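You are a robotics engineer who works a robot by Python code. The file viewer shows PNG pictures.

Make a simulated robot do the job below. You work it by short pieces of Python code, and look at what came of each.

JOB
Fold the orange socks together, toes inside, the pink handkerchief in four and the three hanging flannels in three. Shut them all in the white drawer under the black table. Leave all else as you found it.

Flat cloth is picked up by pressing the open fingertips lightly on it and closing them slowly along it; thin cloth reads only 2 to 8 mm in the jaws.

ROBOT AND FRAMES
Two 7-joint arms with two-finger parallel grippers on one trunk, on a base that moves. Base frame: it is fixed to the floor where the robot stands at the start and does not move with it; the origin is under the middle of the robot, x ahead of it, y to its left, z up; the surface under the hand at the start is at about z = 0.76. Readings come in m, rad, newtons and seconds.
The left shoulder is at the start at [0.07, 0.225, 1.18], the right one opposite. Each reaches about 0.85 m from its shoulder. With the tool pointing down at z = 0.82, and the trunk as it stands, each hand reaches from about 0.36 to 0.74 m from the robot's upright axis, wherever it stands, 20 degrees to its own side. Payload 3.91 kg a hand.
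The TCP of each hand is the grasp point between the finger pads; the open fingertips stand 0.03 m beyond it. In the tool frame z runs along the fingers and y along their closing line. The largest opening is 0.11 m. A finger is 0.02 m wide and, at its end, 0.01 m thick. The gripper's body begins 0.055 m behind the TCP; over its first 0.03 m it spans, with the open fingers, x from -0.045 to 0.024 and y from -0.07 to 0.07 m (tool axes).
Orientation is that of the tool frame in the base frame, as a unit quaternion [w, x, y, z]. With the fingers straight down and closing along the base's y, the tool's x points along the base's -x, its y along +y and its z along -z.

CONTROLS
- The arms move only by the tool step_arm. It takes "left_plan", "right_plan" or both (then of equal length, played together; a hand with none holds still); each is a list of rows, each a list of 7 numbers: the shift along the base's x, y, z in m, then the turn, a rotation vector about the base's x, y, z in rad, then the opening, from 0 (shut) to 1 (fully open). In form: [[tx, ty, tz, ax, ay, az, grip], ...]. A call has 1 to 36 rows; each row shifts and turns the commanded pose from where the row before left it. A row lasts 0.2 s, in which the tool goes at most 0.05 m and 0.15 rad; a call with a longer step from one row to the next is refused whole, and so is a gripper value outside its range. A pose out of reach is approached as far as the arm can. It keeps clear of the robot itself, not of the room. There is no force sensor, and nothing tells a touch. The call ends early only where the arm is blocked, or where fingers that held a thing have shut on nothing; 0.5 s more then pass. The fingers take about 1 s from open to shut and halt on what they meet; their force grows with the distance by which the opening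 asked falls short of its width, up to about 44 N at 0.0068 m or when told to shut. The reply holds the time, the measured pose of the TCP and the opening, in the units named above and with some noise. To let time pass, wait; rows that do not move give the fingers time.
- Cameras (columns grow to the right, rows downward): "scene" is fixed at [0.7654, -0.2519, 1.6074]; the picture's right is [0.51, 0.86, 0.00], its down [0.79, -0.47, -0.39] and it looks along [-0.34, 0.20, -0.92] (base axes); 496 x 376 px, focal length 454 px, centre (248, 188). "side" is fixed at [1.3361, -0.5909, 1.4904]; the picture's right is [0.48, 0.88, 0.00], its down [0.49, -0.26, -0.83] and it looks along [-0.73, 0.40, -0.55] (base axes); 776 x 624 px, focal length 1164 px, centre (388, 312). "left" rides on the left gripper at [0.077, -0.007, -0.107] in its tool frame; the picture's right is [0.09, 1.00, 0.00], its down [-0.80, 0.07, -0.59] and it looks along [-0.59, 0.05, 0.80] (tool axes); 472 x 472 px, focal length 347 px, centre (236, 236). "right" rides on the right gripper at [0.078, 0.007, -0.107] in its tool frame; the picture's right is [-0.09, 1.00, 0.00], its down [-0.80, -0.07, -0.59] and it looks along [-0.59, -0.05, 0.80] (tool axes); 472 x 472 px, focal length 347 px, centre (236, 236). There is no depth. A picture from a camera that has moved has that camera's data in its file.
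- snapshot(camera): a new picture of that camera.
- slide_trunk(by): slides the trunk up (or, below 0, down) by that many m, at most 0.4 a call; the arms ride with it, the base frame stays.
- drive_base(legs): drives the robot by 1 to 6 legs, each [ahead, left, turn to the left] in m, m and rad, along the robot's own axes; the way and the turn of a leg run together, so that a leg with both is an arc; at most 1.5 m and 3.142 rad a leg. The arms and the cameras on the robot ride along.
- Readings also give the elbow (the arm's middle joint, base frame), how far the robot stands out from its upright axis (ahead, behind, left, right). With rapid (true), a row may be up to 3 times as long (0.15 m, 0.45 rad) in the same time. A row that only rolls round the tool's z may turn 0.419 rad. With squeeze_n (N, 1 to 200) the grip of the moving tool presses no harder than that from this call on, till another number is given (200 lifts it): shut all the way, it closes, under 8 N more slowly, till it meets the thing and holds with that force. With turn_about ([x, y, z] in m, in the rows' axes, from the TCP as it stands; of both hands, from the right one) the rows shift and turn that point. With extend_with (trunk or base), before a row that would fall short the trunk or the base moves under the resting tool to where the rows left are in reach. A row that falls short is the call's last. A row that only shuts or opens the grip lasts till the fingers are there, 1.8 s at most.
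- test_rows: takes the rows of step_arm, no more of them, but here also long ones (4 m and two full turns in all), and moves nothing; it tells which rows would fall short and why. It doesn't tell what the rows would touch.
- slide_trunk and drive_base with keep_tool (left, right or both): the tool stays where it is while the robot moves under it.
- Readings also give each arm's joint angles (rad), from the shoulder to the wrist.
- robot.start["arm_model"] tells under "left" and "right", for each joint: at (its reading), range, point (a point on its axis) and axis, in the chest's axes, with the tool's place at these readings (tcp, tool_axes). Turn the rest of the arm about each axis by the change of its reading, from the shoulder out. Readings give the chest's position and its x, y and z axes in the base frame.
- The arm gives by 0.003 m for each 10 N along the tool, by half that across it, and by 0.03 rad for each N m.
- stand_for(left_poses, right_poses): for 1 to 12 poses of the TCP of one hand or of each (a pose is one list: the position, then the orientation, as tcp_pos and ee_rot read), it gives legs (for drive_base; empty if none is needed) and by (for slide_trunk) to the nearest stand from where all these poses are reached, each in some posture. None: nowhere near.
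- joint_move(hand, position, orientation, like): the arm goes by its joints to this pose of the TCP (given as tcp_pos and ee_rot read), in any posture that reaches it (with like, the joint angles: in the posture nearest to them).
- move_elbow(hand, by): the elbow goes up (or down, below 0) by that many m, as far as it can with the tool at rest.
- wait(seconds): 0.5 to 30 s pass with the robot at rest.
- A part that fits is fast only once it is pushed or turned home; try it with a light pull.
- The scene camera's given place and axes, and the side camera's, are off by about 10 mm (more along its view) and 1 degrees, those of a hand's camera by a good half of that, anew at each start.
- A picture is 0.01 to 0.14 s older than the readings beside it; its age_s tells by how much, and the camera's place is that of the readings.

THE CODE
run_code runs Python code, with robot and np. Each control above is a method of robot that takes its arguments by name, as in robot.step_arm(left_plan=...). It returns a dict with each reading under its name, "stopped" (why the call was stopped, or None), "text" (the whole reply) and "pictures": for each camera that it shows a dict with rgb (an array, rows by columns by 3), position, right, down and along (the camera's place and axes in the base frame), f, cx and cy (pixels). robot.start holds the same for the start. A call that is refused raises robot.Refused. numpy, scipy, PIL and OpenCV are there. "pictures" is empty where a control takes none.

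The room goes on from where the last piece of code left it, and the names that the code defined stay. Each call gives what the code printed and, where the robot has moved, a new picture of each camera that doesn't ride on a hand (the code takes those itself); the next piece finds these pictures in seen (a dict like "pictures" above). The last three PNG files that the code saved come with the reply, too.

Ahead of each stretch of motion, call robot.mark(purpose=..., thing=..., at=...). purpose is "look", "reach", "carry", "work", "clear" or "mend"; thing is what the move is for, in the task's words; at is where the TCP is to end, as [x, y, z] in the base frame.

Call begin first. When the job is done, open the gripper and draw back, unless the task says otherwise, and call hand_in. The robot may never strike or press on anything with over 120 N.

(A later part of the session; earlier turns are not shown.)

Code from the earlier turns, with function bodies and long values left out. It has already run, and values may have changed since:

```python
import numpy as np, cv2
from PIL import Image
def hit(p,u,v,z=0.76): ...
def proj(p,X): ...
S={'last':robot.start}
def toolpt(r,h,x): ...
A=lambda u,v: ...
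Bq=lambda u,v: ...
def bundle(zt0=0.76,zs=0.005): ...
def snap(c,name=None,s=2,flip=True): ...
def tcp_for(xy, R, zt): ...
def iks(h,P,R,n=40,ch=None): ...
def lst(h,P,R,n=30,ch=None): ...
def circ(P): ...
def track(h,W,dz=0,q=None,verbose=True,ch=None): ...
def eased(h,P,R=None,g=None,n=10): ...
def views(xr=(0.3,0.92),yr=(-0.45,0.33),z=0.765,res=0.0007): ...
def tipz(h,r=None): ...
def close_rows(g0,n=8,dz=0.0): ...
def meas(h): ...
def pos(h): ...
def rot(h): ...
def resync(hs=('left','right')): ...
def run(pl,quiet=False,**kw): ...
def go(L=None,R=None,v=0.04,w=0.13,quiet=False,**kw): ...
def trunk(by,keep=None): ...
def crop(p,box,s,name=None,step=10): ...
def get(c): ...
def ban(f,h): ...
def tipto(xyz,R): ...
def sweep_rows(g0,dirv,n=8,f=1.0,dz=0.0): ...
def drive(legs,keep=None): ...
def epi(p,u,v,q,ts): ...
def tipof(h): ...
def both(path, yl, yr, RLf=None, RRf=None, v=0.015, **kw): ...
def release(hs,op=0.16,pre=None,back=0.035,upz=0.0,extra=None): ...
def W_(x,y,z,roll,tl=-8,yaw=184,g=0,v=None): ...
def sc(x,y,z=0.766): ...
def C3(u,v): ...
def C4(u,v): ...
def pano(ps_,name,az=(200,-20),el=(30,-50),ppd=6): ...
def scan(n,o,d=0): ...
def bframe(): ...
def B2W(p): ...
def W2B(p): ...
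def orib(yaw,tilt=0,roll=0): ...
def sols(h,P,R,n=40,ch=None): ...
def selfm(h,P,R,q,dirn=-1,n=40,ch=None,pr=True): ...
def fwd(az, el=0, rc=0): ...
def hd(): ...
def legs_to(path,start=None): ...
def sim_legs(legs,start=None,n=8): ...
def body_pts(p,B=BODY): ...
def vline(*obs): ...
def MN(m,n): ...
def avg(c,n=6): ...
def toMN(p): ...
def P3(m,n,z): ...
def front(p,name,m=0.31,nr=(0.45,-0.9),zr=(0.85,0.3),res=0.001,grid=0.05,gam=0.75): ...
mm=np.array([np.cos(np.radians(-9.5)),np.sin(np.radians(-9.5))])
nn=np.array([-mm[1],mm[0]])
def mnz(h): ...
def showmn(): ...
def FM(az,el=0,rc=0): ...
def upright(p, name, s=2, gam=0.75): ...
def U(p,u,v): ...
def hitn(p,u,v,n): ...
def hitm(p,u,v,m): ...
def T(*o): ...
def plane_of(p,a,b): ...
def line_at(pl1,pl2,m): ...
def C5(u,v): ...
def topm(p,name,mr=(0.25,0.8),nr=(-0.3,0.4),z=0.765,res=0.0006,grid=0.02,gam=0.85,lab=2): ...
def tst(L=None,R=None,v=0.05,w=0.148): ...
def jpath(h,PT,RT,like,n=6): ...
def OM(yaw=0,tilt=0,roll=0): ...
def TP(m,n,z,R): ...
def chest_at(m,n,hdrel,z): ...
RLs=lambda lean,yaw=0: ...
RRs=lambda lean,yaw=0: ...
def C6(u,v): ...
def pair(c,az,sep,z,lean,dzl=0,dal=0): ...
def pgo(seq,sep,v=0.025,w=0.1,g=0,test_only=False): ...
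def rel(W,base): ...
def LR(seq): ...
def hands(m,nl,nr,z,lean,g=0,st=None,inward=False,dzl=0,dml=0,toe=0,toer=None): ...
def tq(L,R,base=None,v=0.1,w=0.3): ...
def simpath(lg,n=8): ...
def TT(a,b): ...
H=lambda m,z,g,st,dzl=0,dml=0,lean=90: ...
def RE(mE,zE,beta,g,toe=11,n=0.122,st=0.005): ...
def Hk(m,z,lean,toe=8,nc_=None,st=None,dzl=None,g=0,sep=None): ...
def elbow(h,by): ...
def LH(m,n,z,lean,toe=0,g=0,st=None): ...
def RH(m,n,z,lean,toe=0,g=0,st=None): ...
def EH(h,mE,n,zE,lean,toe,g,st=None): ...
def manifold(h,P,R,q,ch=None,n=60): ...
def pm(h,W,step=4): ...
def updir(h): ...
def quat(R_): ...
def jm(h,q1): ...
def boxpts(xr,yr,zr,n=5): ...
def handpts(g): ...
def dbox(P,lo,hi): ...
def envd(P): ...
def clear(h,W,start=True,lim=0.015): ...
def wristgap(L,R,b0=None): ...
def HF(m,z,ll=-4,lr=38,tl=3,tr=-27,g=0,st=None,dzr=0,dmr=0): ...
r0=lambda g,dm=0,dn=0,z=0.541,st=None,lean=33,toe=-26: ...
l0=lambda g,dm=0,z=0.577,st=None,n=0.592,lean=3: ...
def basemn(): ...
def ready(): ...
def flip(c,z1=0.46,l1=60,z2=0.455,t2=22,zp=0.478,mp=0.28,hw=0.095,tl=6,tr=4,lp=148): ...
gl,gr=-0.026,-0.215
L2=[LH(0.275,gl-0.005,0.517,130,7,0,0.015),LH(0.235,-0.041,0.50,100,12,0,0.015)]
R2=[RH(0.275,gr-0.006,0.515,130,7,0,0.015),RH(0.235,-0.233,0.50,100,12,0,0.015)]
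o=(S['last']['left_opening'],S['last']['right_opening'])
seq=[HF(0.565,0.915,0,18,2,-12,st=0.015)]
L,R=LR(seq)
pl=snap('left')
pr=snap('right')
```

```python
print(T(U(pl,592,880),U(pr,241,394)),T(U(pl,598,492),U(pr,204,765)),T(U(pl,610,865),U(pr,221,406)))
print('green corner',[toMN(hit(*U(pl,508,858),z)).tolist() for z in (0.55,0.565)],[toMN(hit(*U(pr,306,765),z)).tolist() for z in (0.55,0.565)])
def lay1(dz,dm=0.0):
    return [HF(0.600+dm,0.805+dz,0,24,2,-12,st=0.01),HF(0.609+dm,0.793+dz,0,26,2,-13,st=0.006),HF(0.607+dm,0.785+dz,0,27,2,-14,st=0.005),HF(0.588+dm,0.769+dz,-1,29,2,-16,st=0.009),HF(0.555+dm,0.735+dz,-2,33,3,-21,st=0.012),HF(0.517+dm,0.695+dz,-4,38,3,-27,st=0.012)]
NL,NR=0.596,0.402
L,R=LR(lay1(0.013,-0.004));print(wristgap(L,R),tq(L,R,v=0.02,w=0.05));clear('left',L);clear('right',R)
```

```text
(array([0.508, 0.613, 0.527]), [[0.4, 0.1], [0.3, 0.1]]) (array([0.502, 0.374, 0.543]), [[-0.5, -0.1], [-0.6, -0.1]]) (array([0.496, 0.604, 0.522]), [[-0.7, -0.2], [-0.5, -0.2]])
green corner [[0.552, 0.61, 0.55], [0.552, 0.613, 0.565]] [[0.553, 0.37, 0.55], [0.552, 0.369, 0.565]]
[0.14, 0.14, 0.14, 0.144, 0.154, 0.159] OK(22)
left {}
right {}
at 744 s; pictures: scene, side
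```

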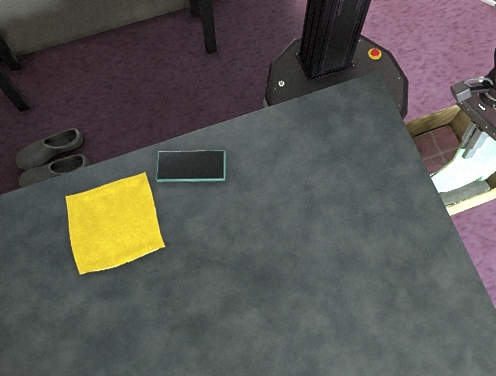

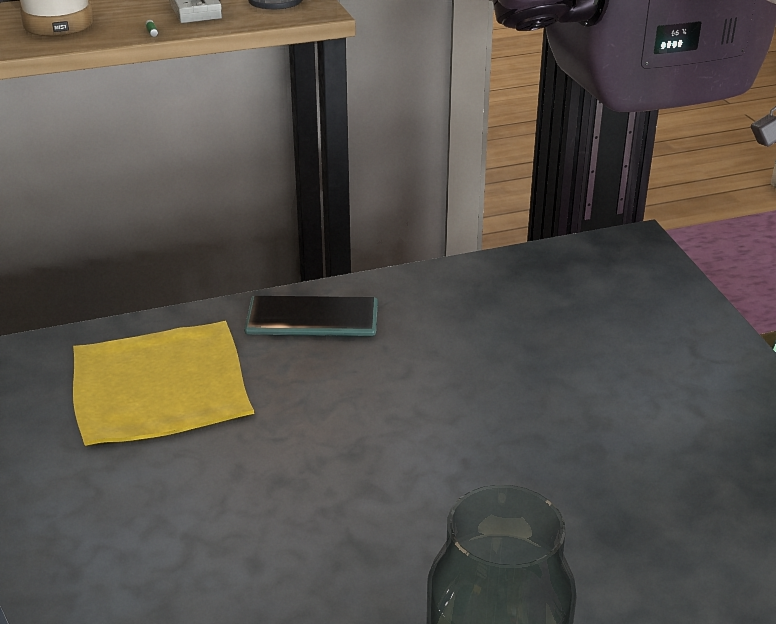

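```python
L,R=LR(lay1(0.012,-0.003))
robot.mark(purpose='work',thing='green flannel',at=[float(x) for x in L[-1][0]])
go(L=L,R=R,v=0.02,w=0.05,quiet=True)
pl=avg('left',2);pr=avg('right',2);upright(pl,'l.png',gam=0.7);upright(pr,'r.png',gam=0.7)
topm(pl,'t.png',(0.44,0.63),(0.33,0.66),0.528,0.0004,0.02)
```

```text
at 750 s; pictures: scene, side, l.png, r.png, t.png
```

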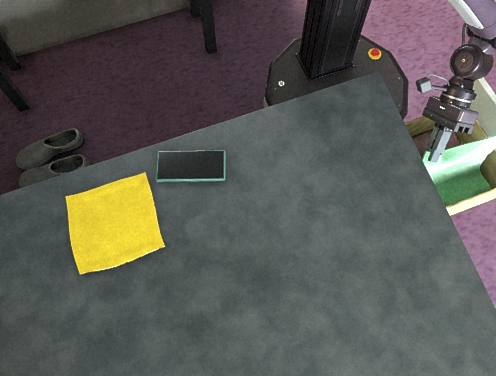

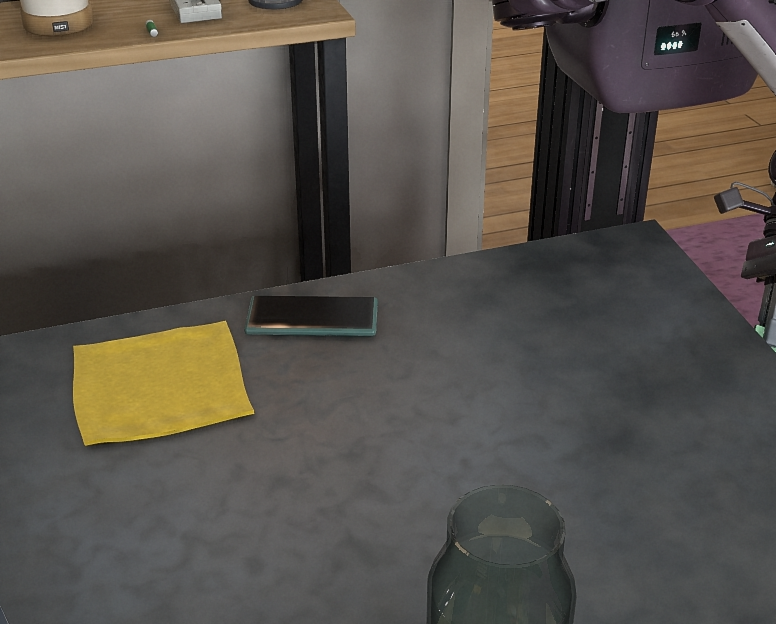

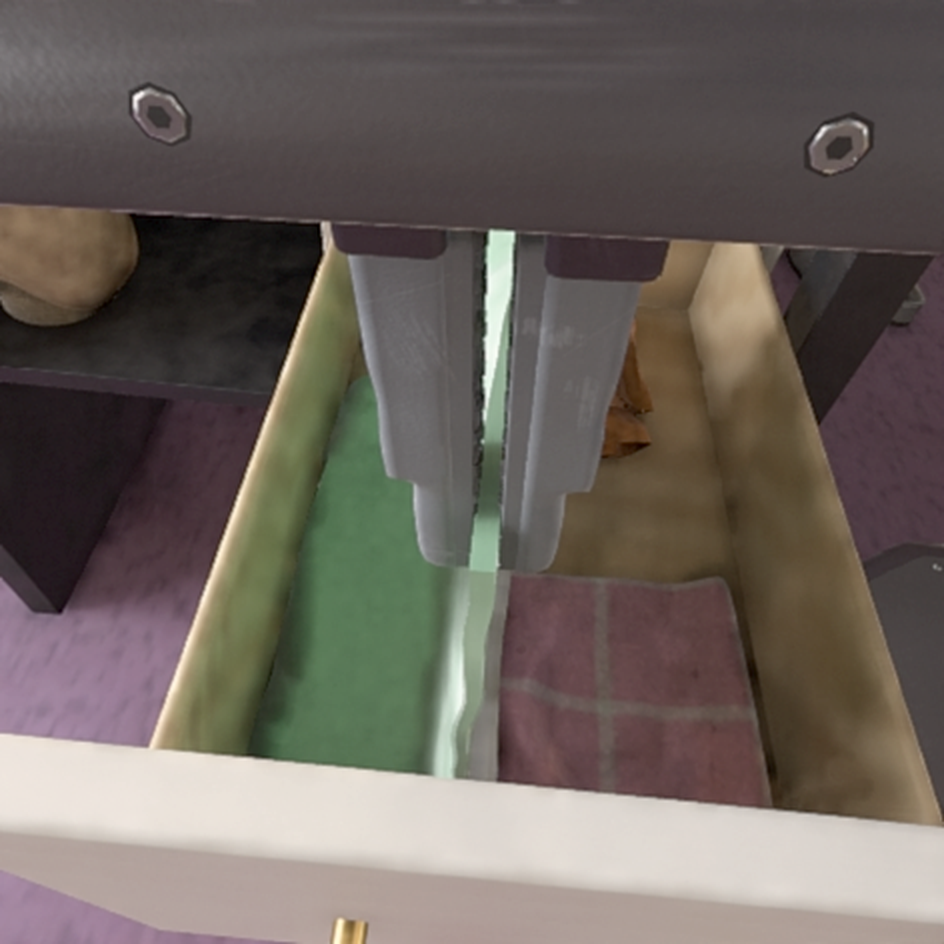

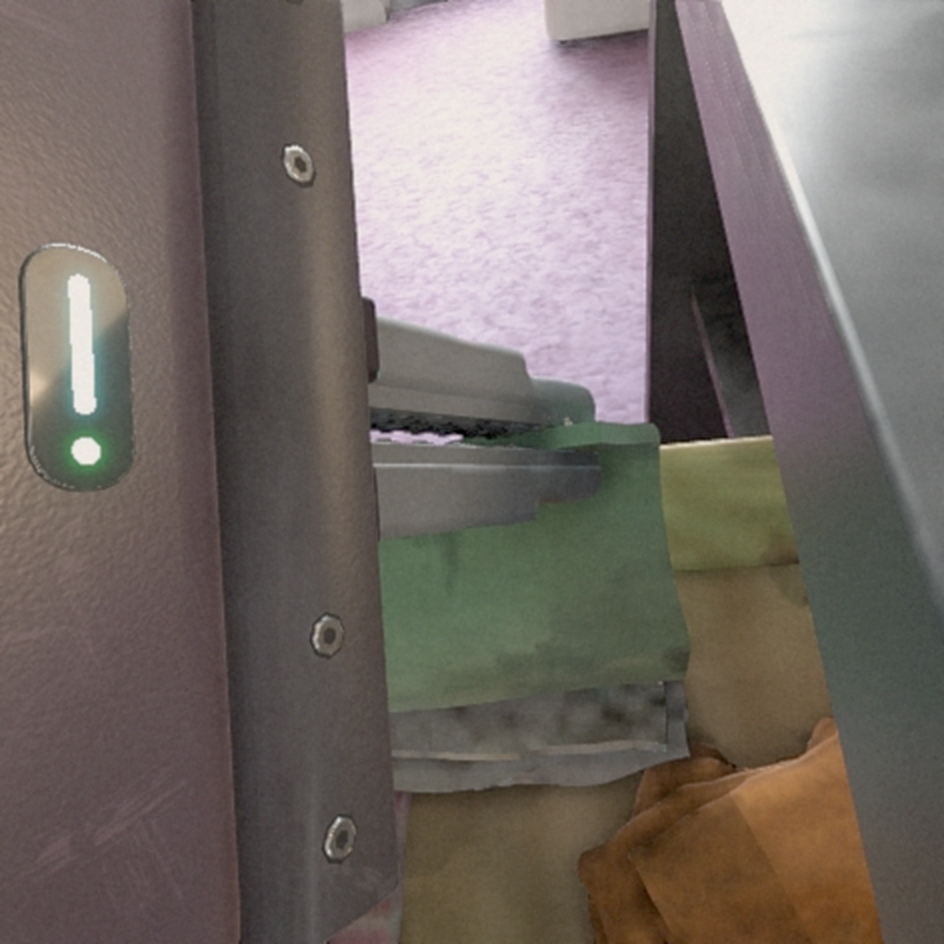

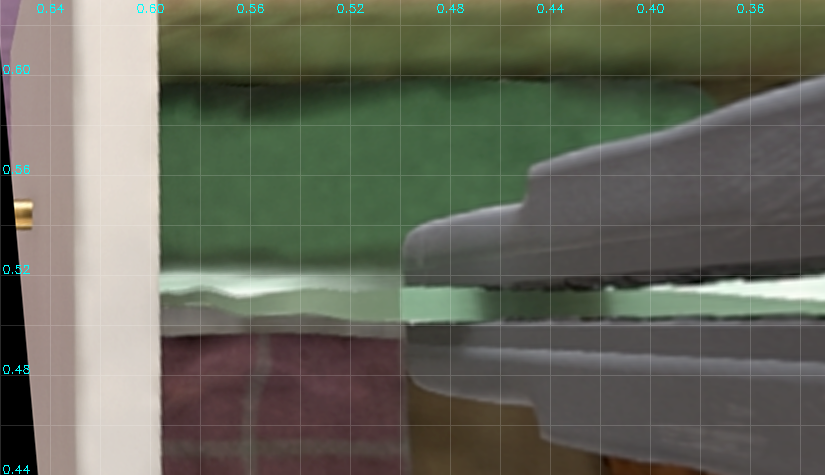

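```python
print('bend (right cam)',[[toMN(hit(*U(pr,*uv),z)).tolist() for uv in [(686,675),(540,692),(390,712)]] for z in (0.53,0.537)])
print('grey top edge',[toMN(hit(*U(pr,*uv),0.53)).tolist() for uv in [(666,745),(540,753),(400,752)]])
ps=avg('scene',3);crop(ps,(420,130,496,230),8,'b.png',10)
Image.open('l.png').crop((220,340,540,800)).resize((800,1150),Image.LANCZOS).point(lambda v:min(255,int(v*1.6))).save('a.png')
```

```text
bend (right cam) [[[0.538, 0.359, 0.53], [0.533, 0.422, 0.53], [0.526, 0.49, 0.53]], [[0.535, 0.36, 0.537], [0.53, 0.421, 0.537], [0.523, 0.487, 0.537]]]
grey top edge [[0.509, 0.371, 0.53], [0.506, 0.423, 0.53], [0.508, 0.483, 0.53]]
at 750 s; pictures: b.png, a.png
```

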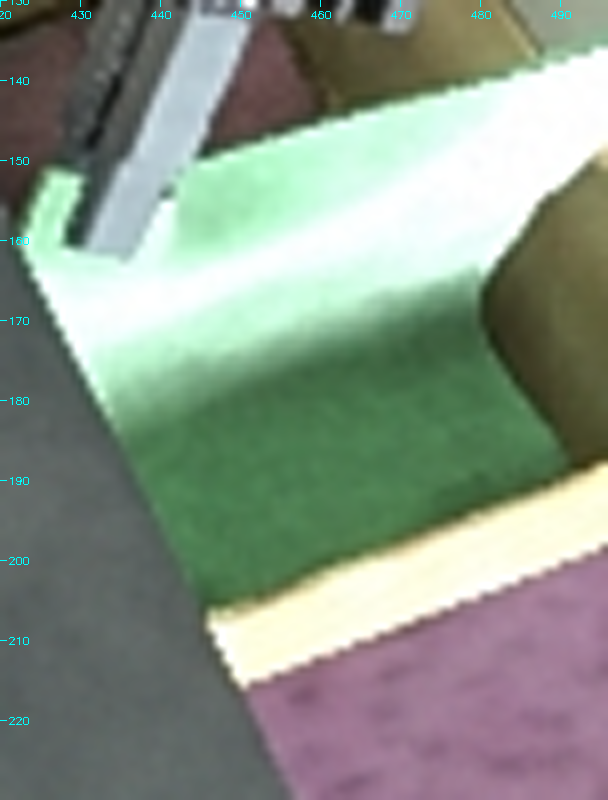

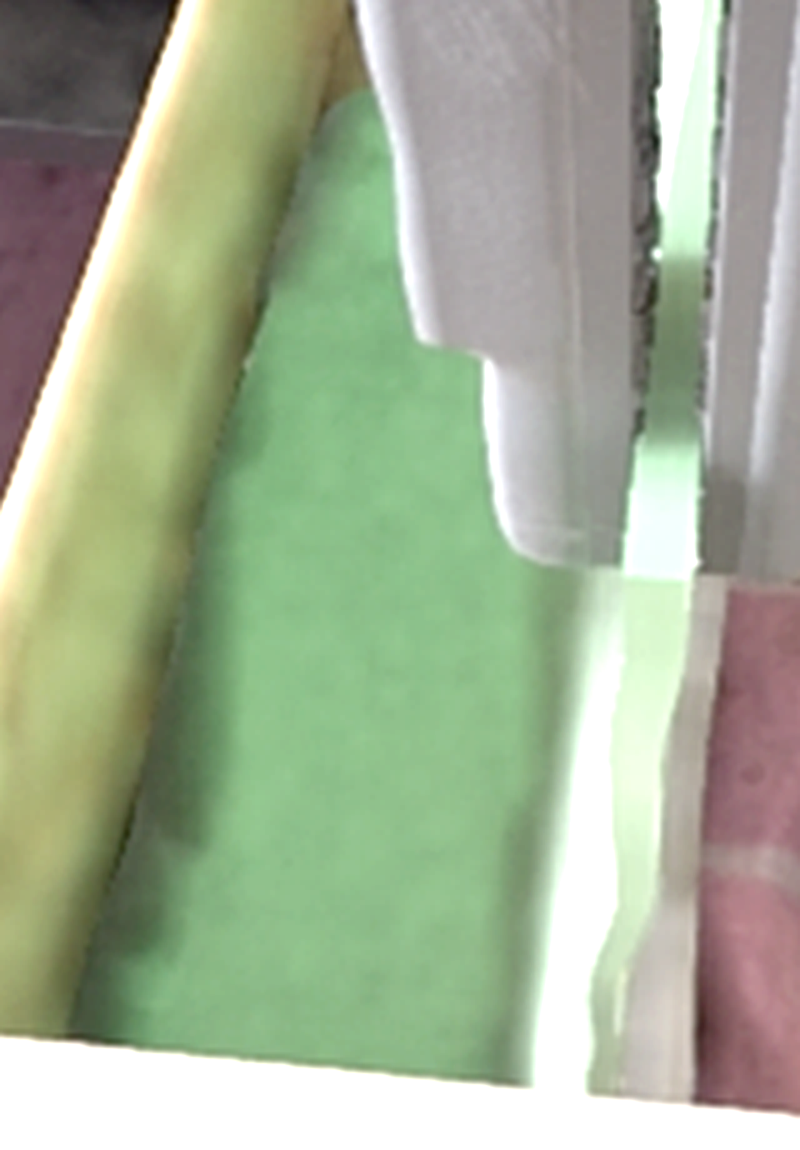

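```python
seq=[HF(0.55,0.755,-2,33,3,-21,st=0.02),HF(0.575,0.795,-1,29,2,-16,st=0.015),HF(0.586,0.815,0,27,2,-14,st=0.008),HF(0.589,0.806,0,27,2,-14,st=0.003),HF(0.586,0.796,0,27,2,-14,st=0.004),HF(0.571,0.781,-1,29,2,-16,st=0.008),HF(0.538,0.747,-2,33,3,-21,st=0.012),HF(0.502,0.708,-4,38,3,-27,st=0.012)]
L,R=LR(seq);print(wristgap(L,R));clear('left',L);clear('right',R)
robot.mark(purpose='mend',thing='green flannel',at=[float(x) for x in L[-1][0]])
go(L=L,R=R,v=0.02,w=0.05,quiet=True)
pl=avg('left',2);pr=avg('right',2);upright(pl,'l.png',gam=0.6);upright(pr,'r.png',gam=0.7)
topm(pl,'t.png',(0.44,0.63),(0.33,0.66),0.528,0.0004,0.02,gam=0.6)
```

```text
[0.156, 0.149, 0.145, 0.145, 0.146, 0.149, 0.157, 0.159]
left {}
right {}
at 758 s; pictures: scene, side, l.png, r.png, t.png
```

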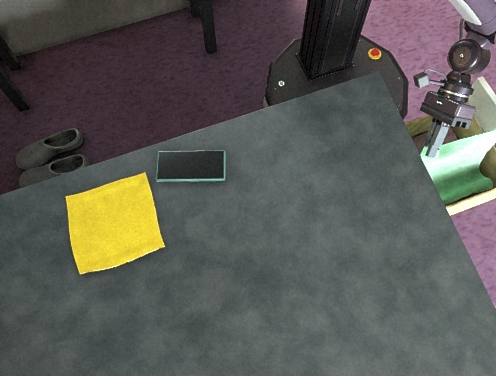

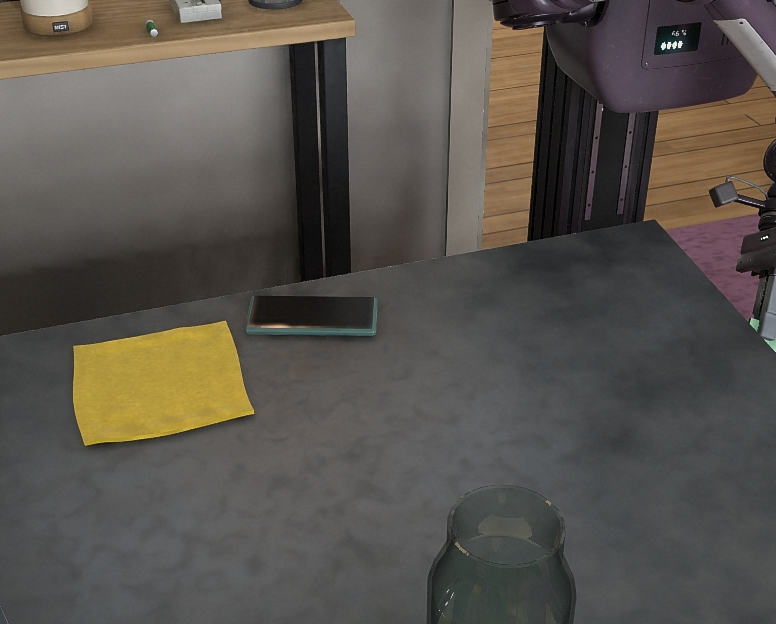

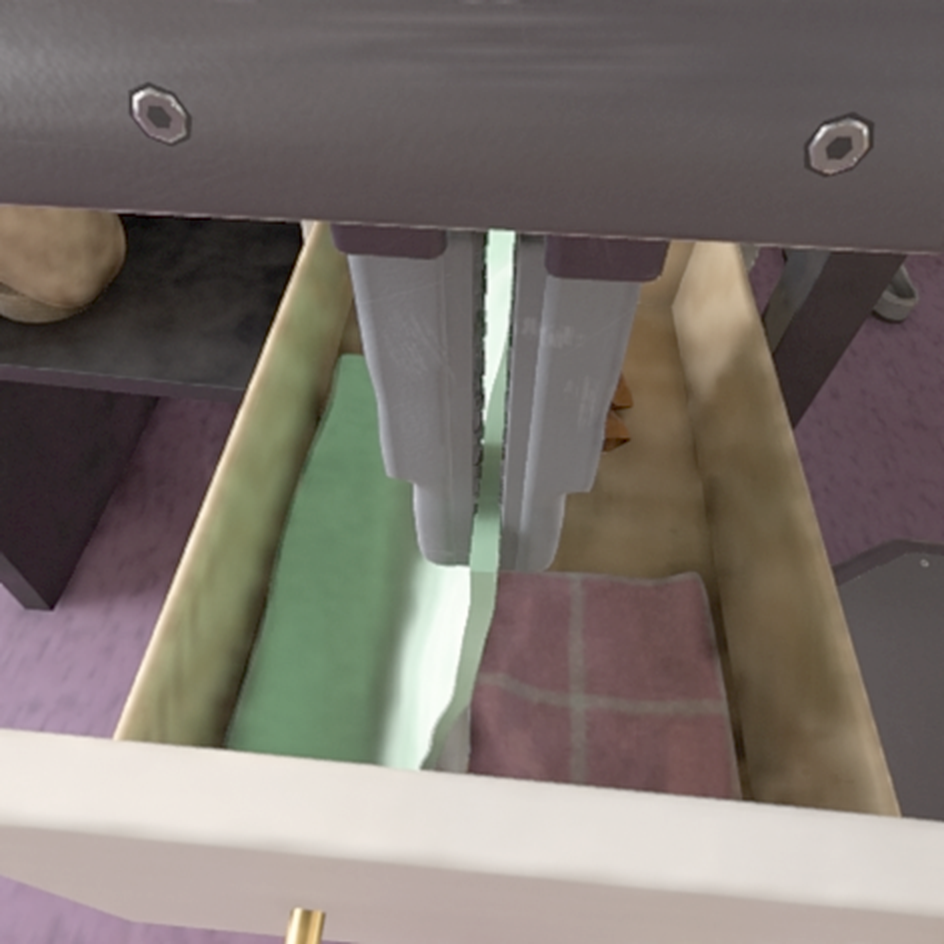

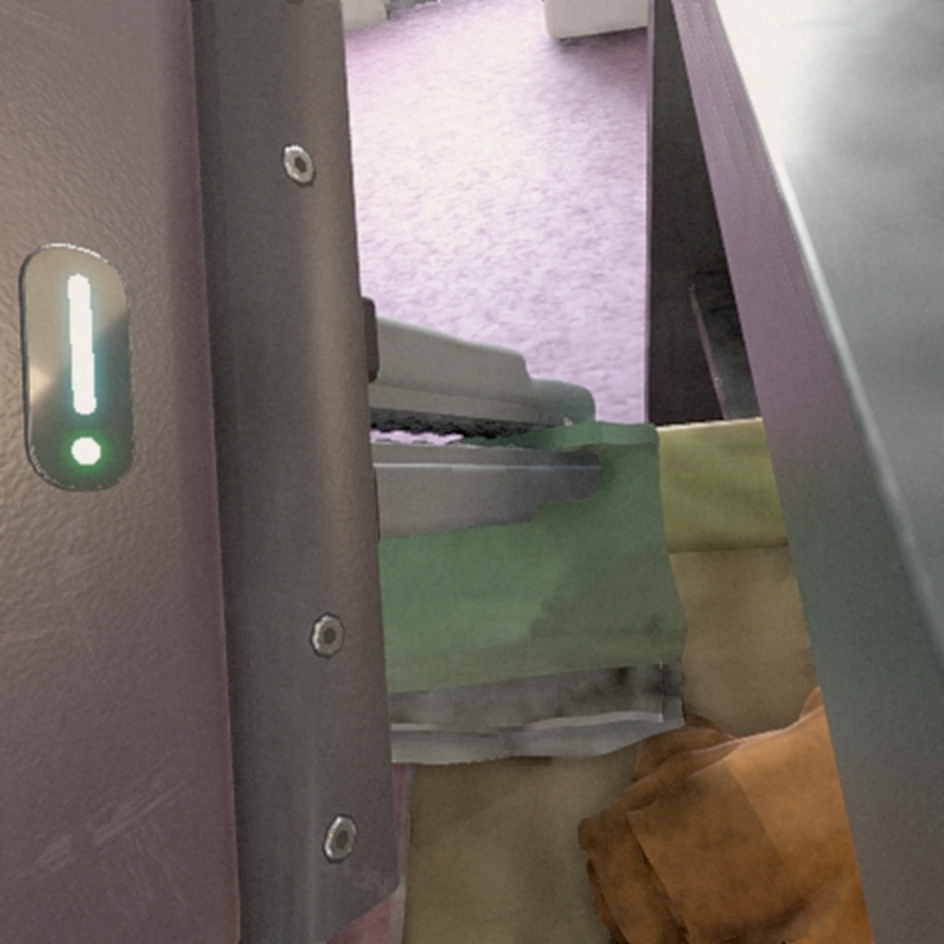

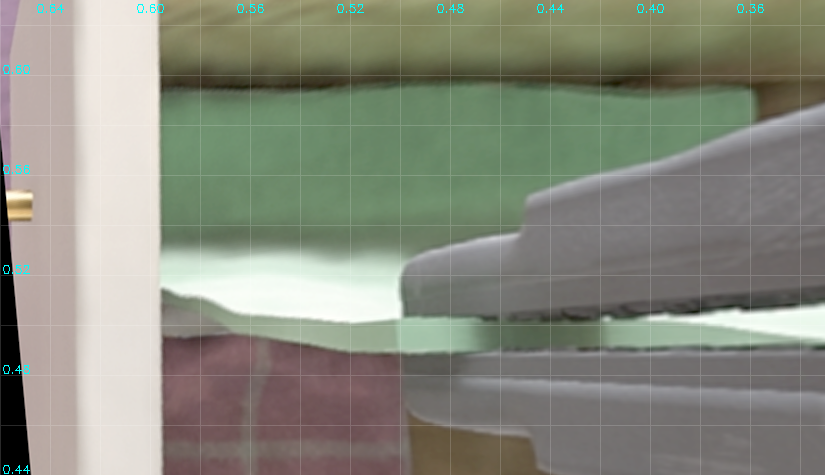

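```python
ps=avg('scene',6)
def side(p,name,n0,mr=(0.46,0.62),zr=(0.5,0.74),res=0.0003,gam=0.7):
    ms=np.arange(mr[0],mr[1],res);zs=np.arange(zr[1],zr[0],-res);Z,M_=np.meshgrid(zs,ms,indexing='ij')
    P=np.stack([M_*mm[0]+n0*nn[0],M_*mm[1]+n0*nn[1],Z],-1);uv=proj(p,P).astype(np.float32)
    im=cv2.remap(np.asarray(p['rgb']),uv[...,0]-.5,uv[...,1]-.5,cv2.INTER_CUBIC);im=(255*(im/255.)**gam).astype(np.uint8)
    for v in np.arange(0.5,0.76,0.02): y=int((zr[1]-v)/res);cv2.line(im,(0,y),(8,y),(0,255,255),1);cv2.putText(im,'%.2f'%v,(10,y+4),0,0.4,(255,0,0),1)
    for v in np.arange(0.46,0.62,0.02): x=int((v-mr[0])/res);cv2.line(im,(x,0),(x,8),(0,255,255),1);cv2.putText(im,'%.2f'%v,(x-12,22),0,0.4,(255,0,0),1)
    Image.fromarray(im).save(name)
side(ps,'a.png',0.612);crop(ps,(420,120,496,230),8,'b.png',10)
print('bend (right cam)',[[toMN(hit(*U(pr,*uv),z)).tolist() for uv in [(682,660),(540,675),(390,692)]] for z in (0.525,0.535)])
print('grey top edge',[toMN(hit(*U(pr,*uv),0.526)).tolist() for uv in [(662,718),(540,725),(400,727)]])
```

```text
bend (right cam) [[[0.536, 0.359, 0.525], [0.531, 0.423, 0.525], [0.525, 0.493, 0.525]], [[0.531, 0.36, 0.535], [0.526, 0.422, 0.535], [0.521, 0.49, 0.535]]]
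grey top edge [[0.509, 0.371, 0.526], [0.508, 0.423, 0.526], [0.508, 0.486, 0.526]]
at 758 s; pictures: a.png, b.png
```

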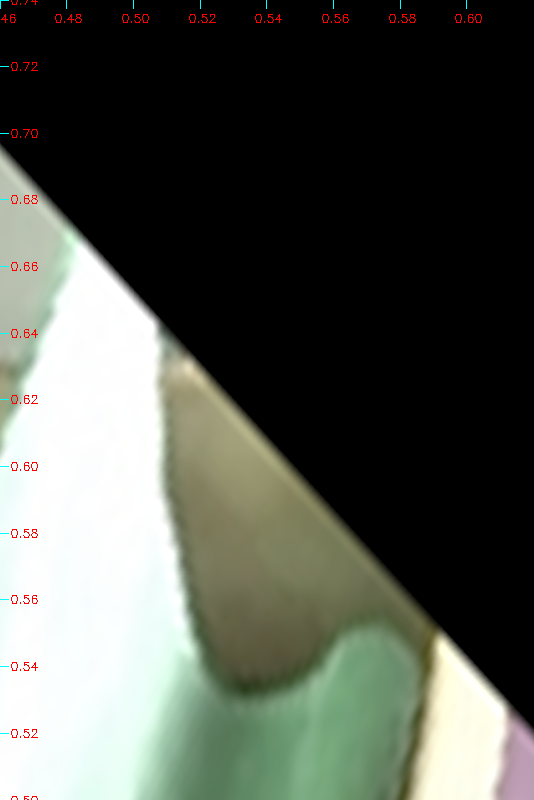

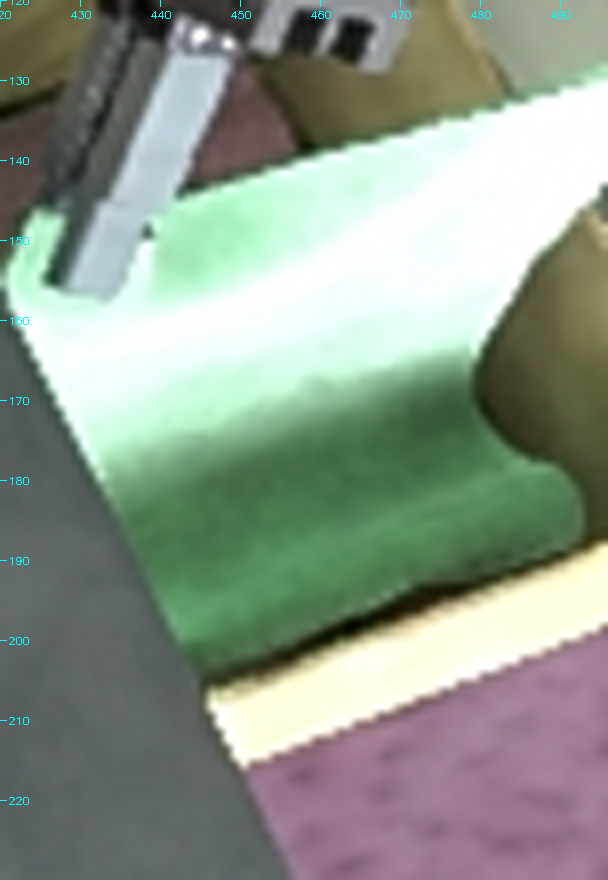

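```python
seq=[HF(0.487,0.724,-4,38,3,-27,st=0.005)]
L,R=LR(seq);print(wristgap(L,R));clear('left',L);clear('right',R)
robot.mark(purpose='mend',thing='green flannel',at=[float(x) for x in L[-1][0]])
go(L=L,R=R,v=0.02,w=0.05,quiet=True)
ps=avg('scene',4);side(ps,'a.png',0.612);crop(ps,(420,120,496,230),8,'b.png',10)
pl=avg('left',2);upright(pl,'l.png',gam=0.6)
```

```text
[0.159]
left {}
right {}
at 760 s; pictures: scene, side, a.png, b.png, l.png
```

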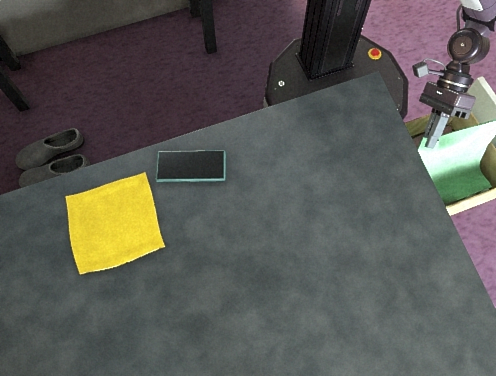

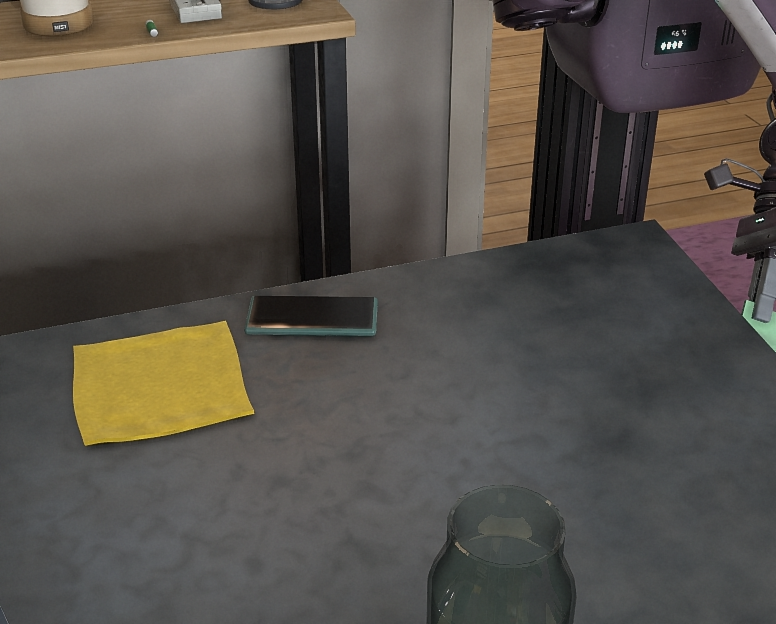

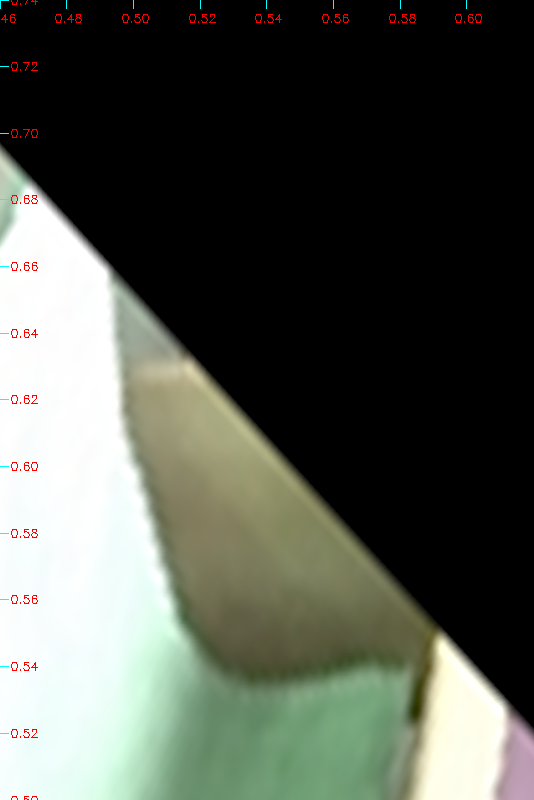

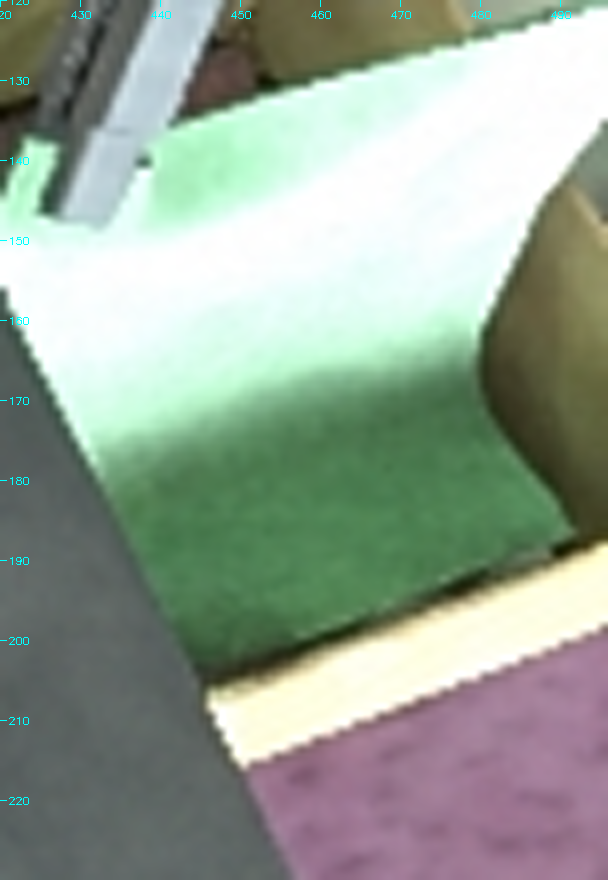

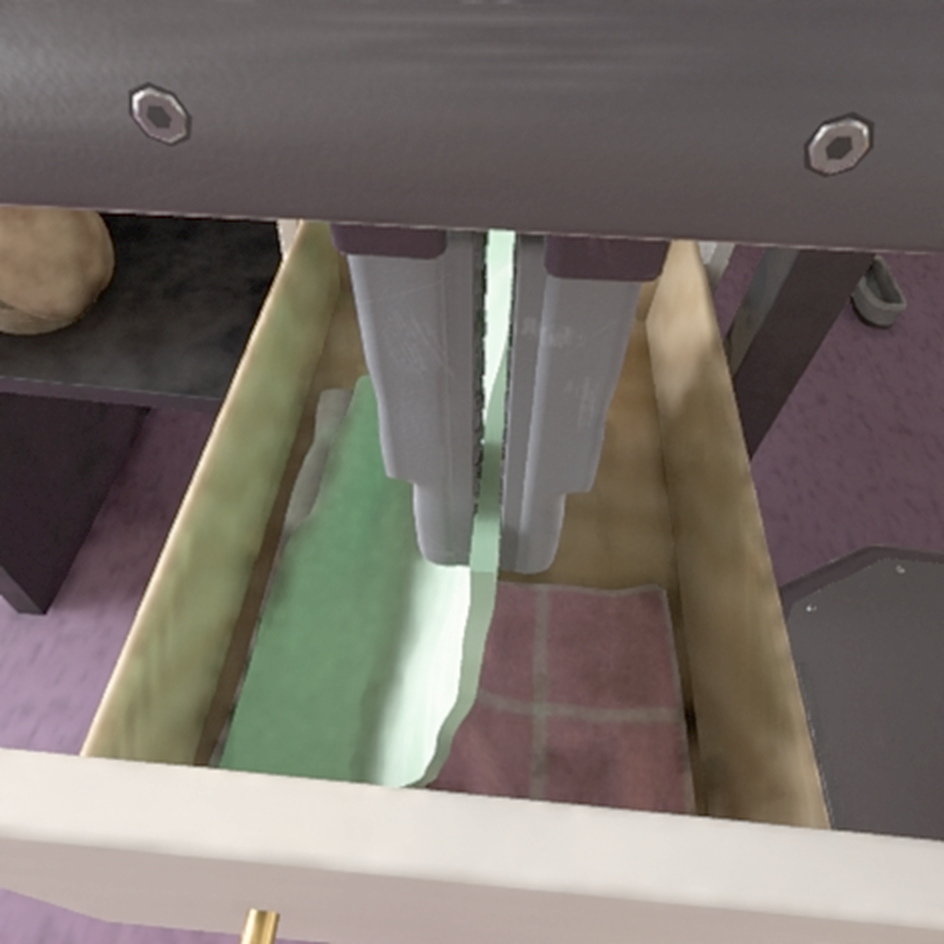

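```python
seq=[HF(0.493,0.706,st=0.009),HF(0.505,0.692,st=0.009),HF(0.535,0.666,st=0.011),HF(0.565,0.638,st=0.011),HF(0.584,0.619,st=0.009)]
L,R=LR(seq);print(wristgap(L,R));clear('left',L);clear('right',R)
robot.mark(purpose='work',thing='green flannel',at=[float(x) for x in L[-1][0]])
go(L=L,R=R,v=0.02,w=0.05,quiet=True)
pl=avg('left',2);pr=avg('right',2);upright(pl,'l.png',gam=0.7);upright(pr,'r.png',gam=0.7)
ps=avg('scene',4);side(ps,'a.png',0.612,zr=(0.5,0.66))
```

```text
[0.159, 0.159, 0.159, 0.157, 0.147]
left {}
right {('cam', 'table'): (0.006, 4)}
at 764 s; pictures: scene, side, l.png, r.png, a.png
```

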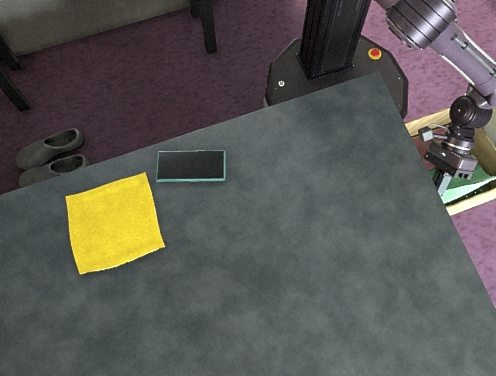

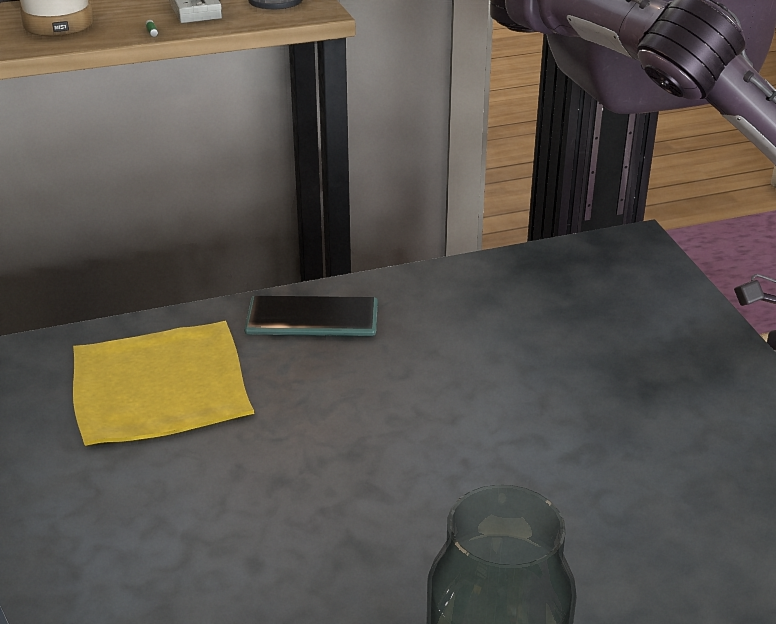

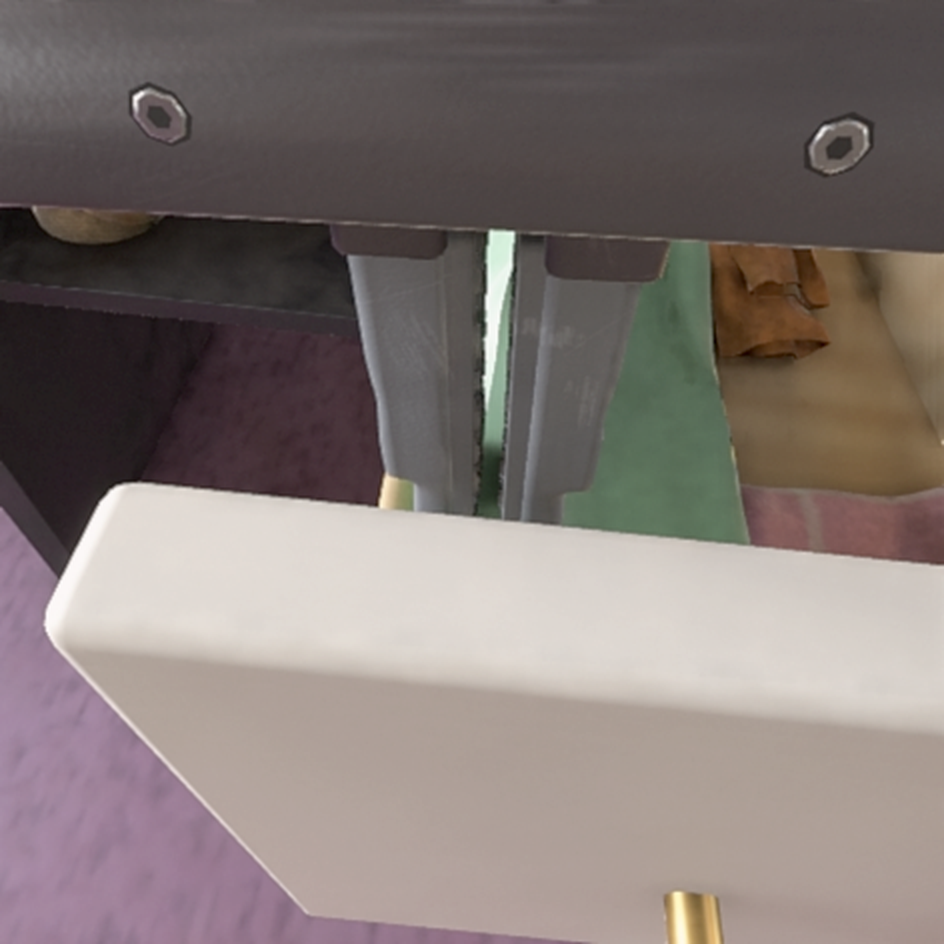

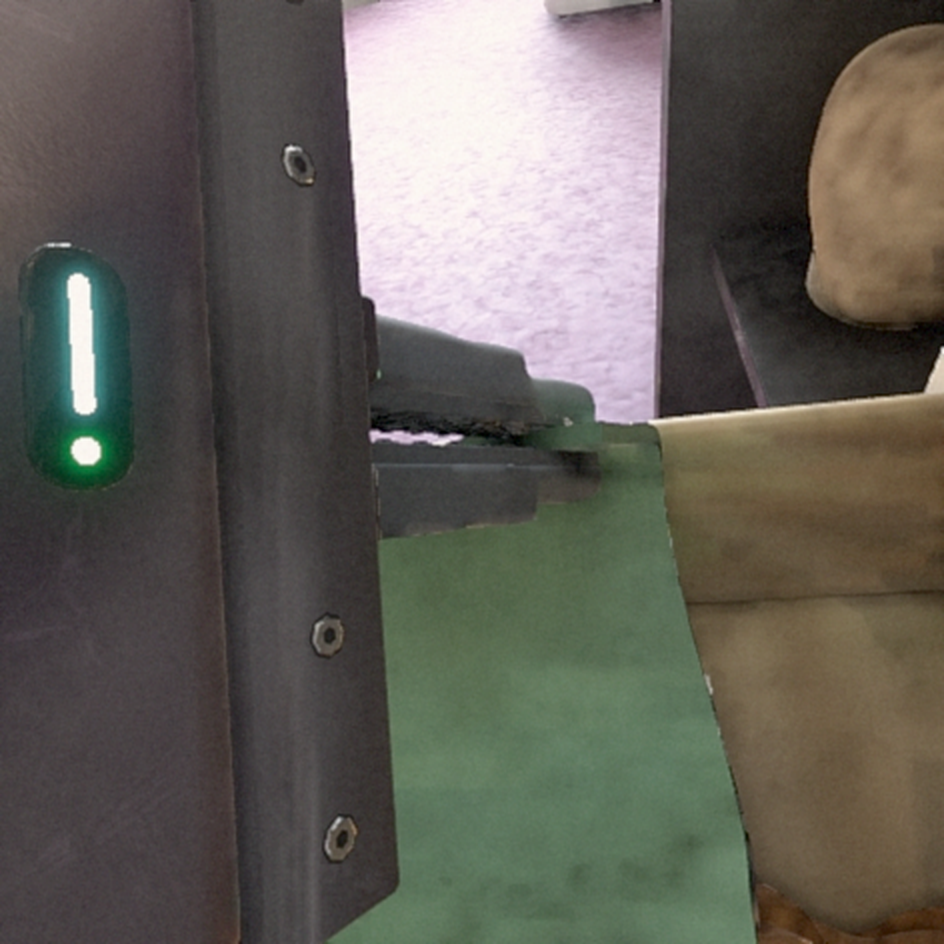

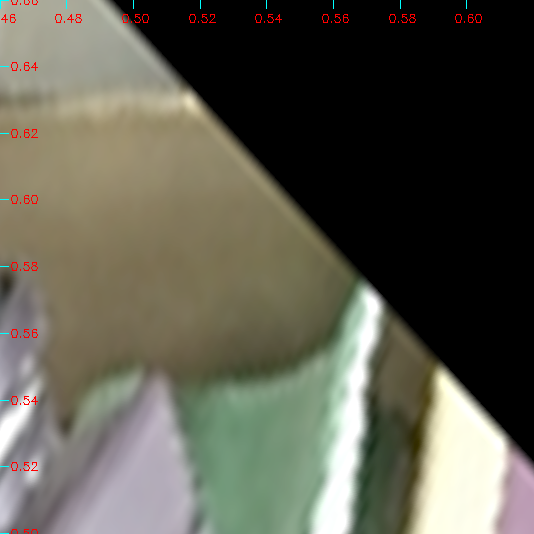

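```python
print('fold1',[toMN(hit(*U(pl,*uv),0.533)).tolist() for uv in [(709,243),(713,350),(733,460),(745,540)]])
print('fold1 scene',toMN(hitn(ps,*proj(ps,P3(0.479,0.612,0.535)),0.612)))
print('side edge',[toMN(hit(*U(pr,*uv),0.537)).tolist() for uv in [(690,620),(712,700),(745,835),(755,935)]])
crop(ps,(420,120,496,230),8,'b.png',10)
```

```text
fold1 [[0.477, 0.346, 0.533], [0.487, 0.431, 0.533], [0.487, 0.495, 0.533], [0.489, 0.533, 0.533]]
fold1 scene [0.479 0.612 0.535]
side edge [[0.583, 0.367, 0.537], [0.557, 0.365, 0.537], [0.522, 0.364, 0.537], [0.501, 0.366, 0.537]]
at 764 s; pictures: b.png
```

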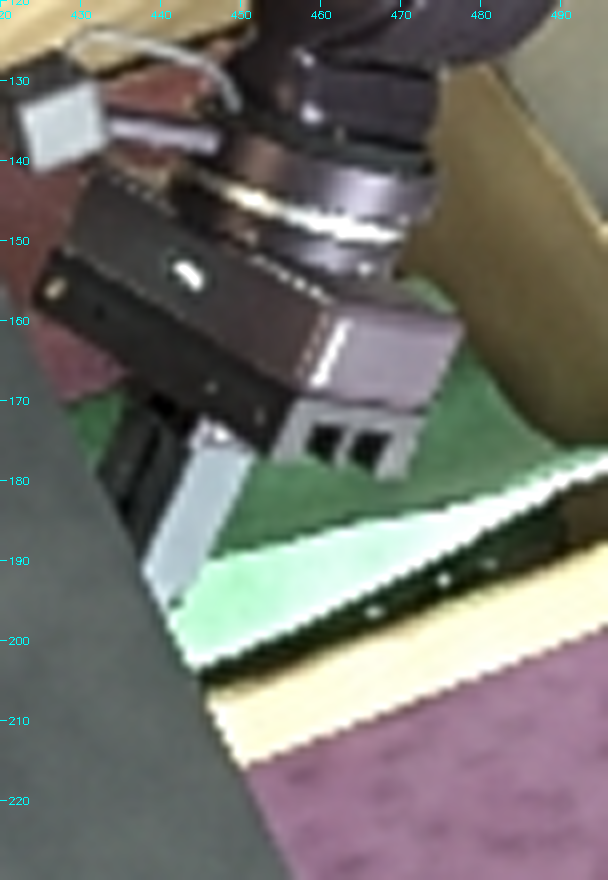

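```python
seq=[HF(0.592,0.614,st=0.005),HF(0.582,0.603,st=0.007),HF(0.56,0.590,-2,37,st=0.008),HF(0.541,0.579,0,36,st=0.008),(LH(0.532,0.592,0.577,1,2,0,0.008),RH(0.511,0.401,0.551,33,-26,0,0.009))]
L,R=LR(seq);print(wristgap(L,R));clear('left',L);clear('right',R)
robot.mark(purpose='work',thing='green flannel',at=[float(x) for x in R[-1][0]])
go(L=L,R=R,v=0.02,w=0.05,quiet=True)
pr=avg('right',2);upright(pr,'r.png',gam=0.7)
ps=avg('scene',3);crop(ps,(400,90,496,230),7,'b.png',10)
```

```text
[0.145, 0.15, 0.147, 0.139, 0.146]
left {('body', 'panel'): (0.01, 5), ('tip', 'far'): (0.009, 3), ('finger', 'front'): (0.014, 4), ('cam', 'panel'): (0.015, 5)}
right {('cam', 'table'): (0.009, 5), ('tip', 'far'): (0.013, 2)}
at 768 s; pictures: scene, side, r.png, b.png
```

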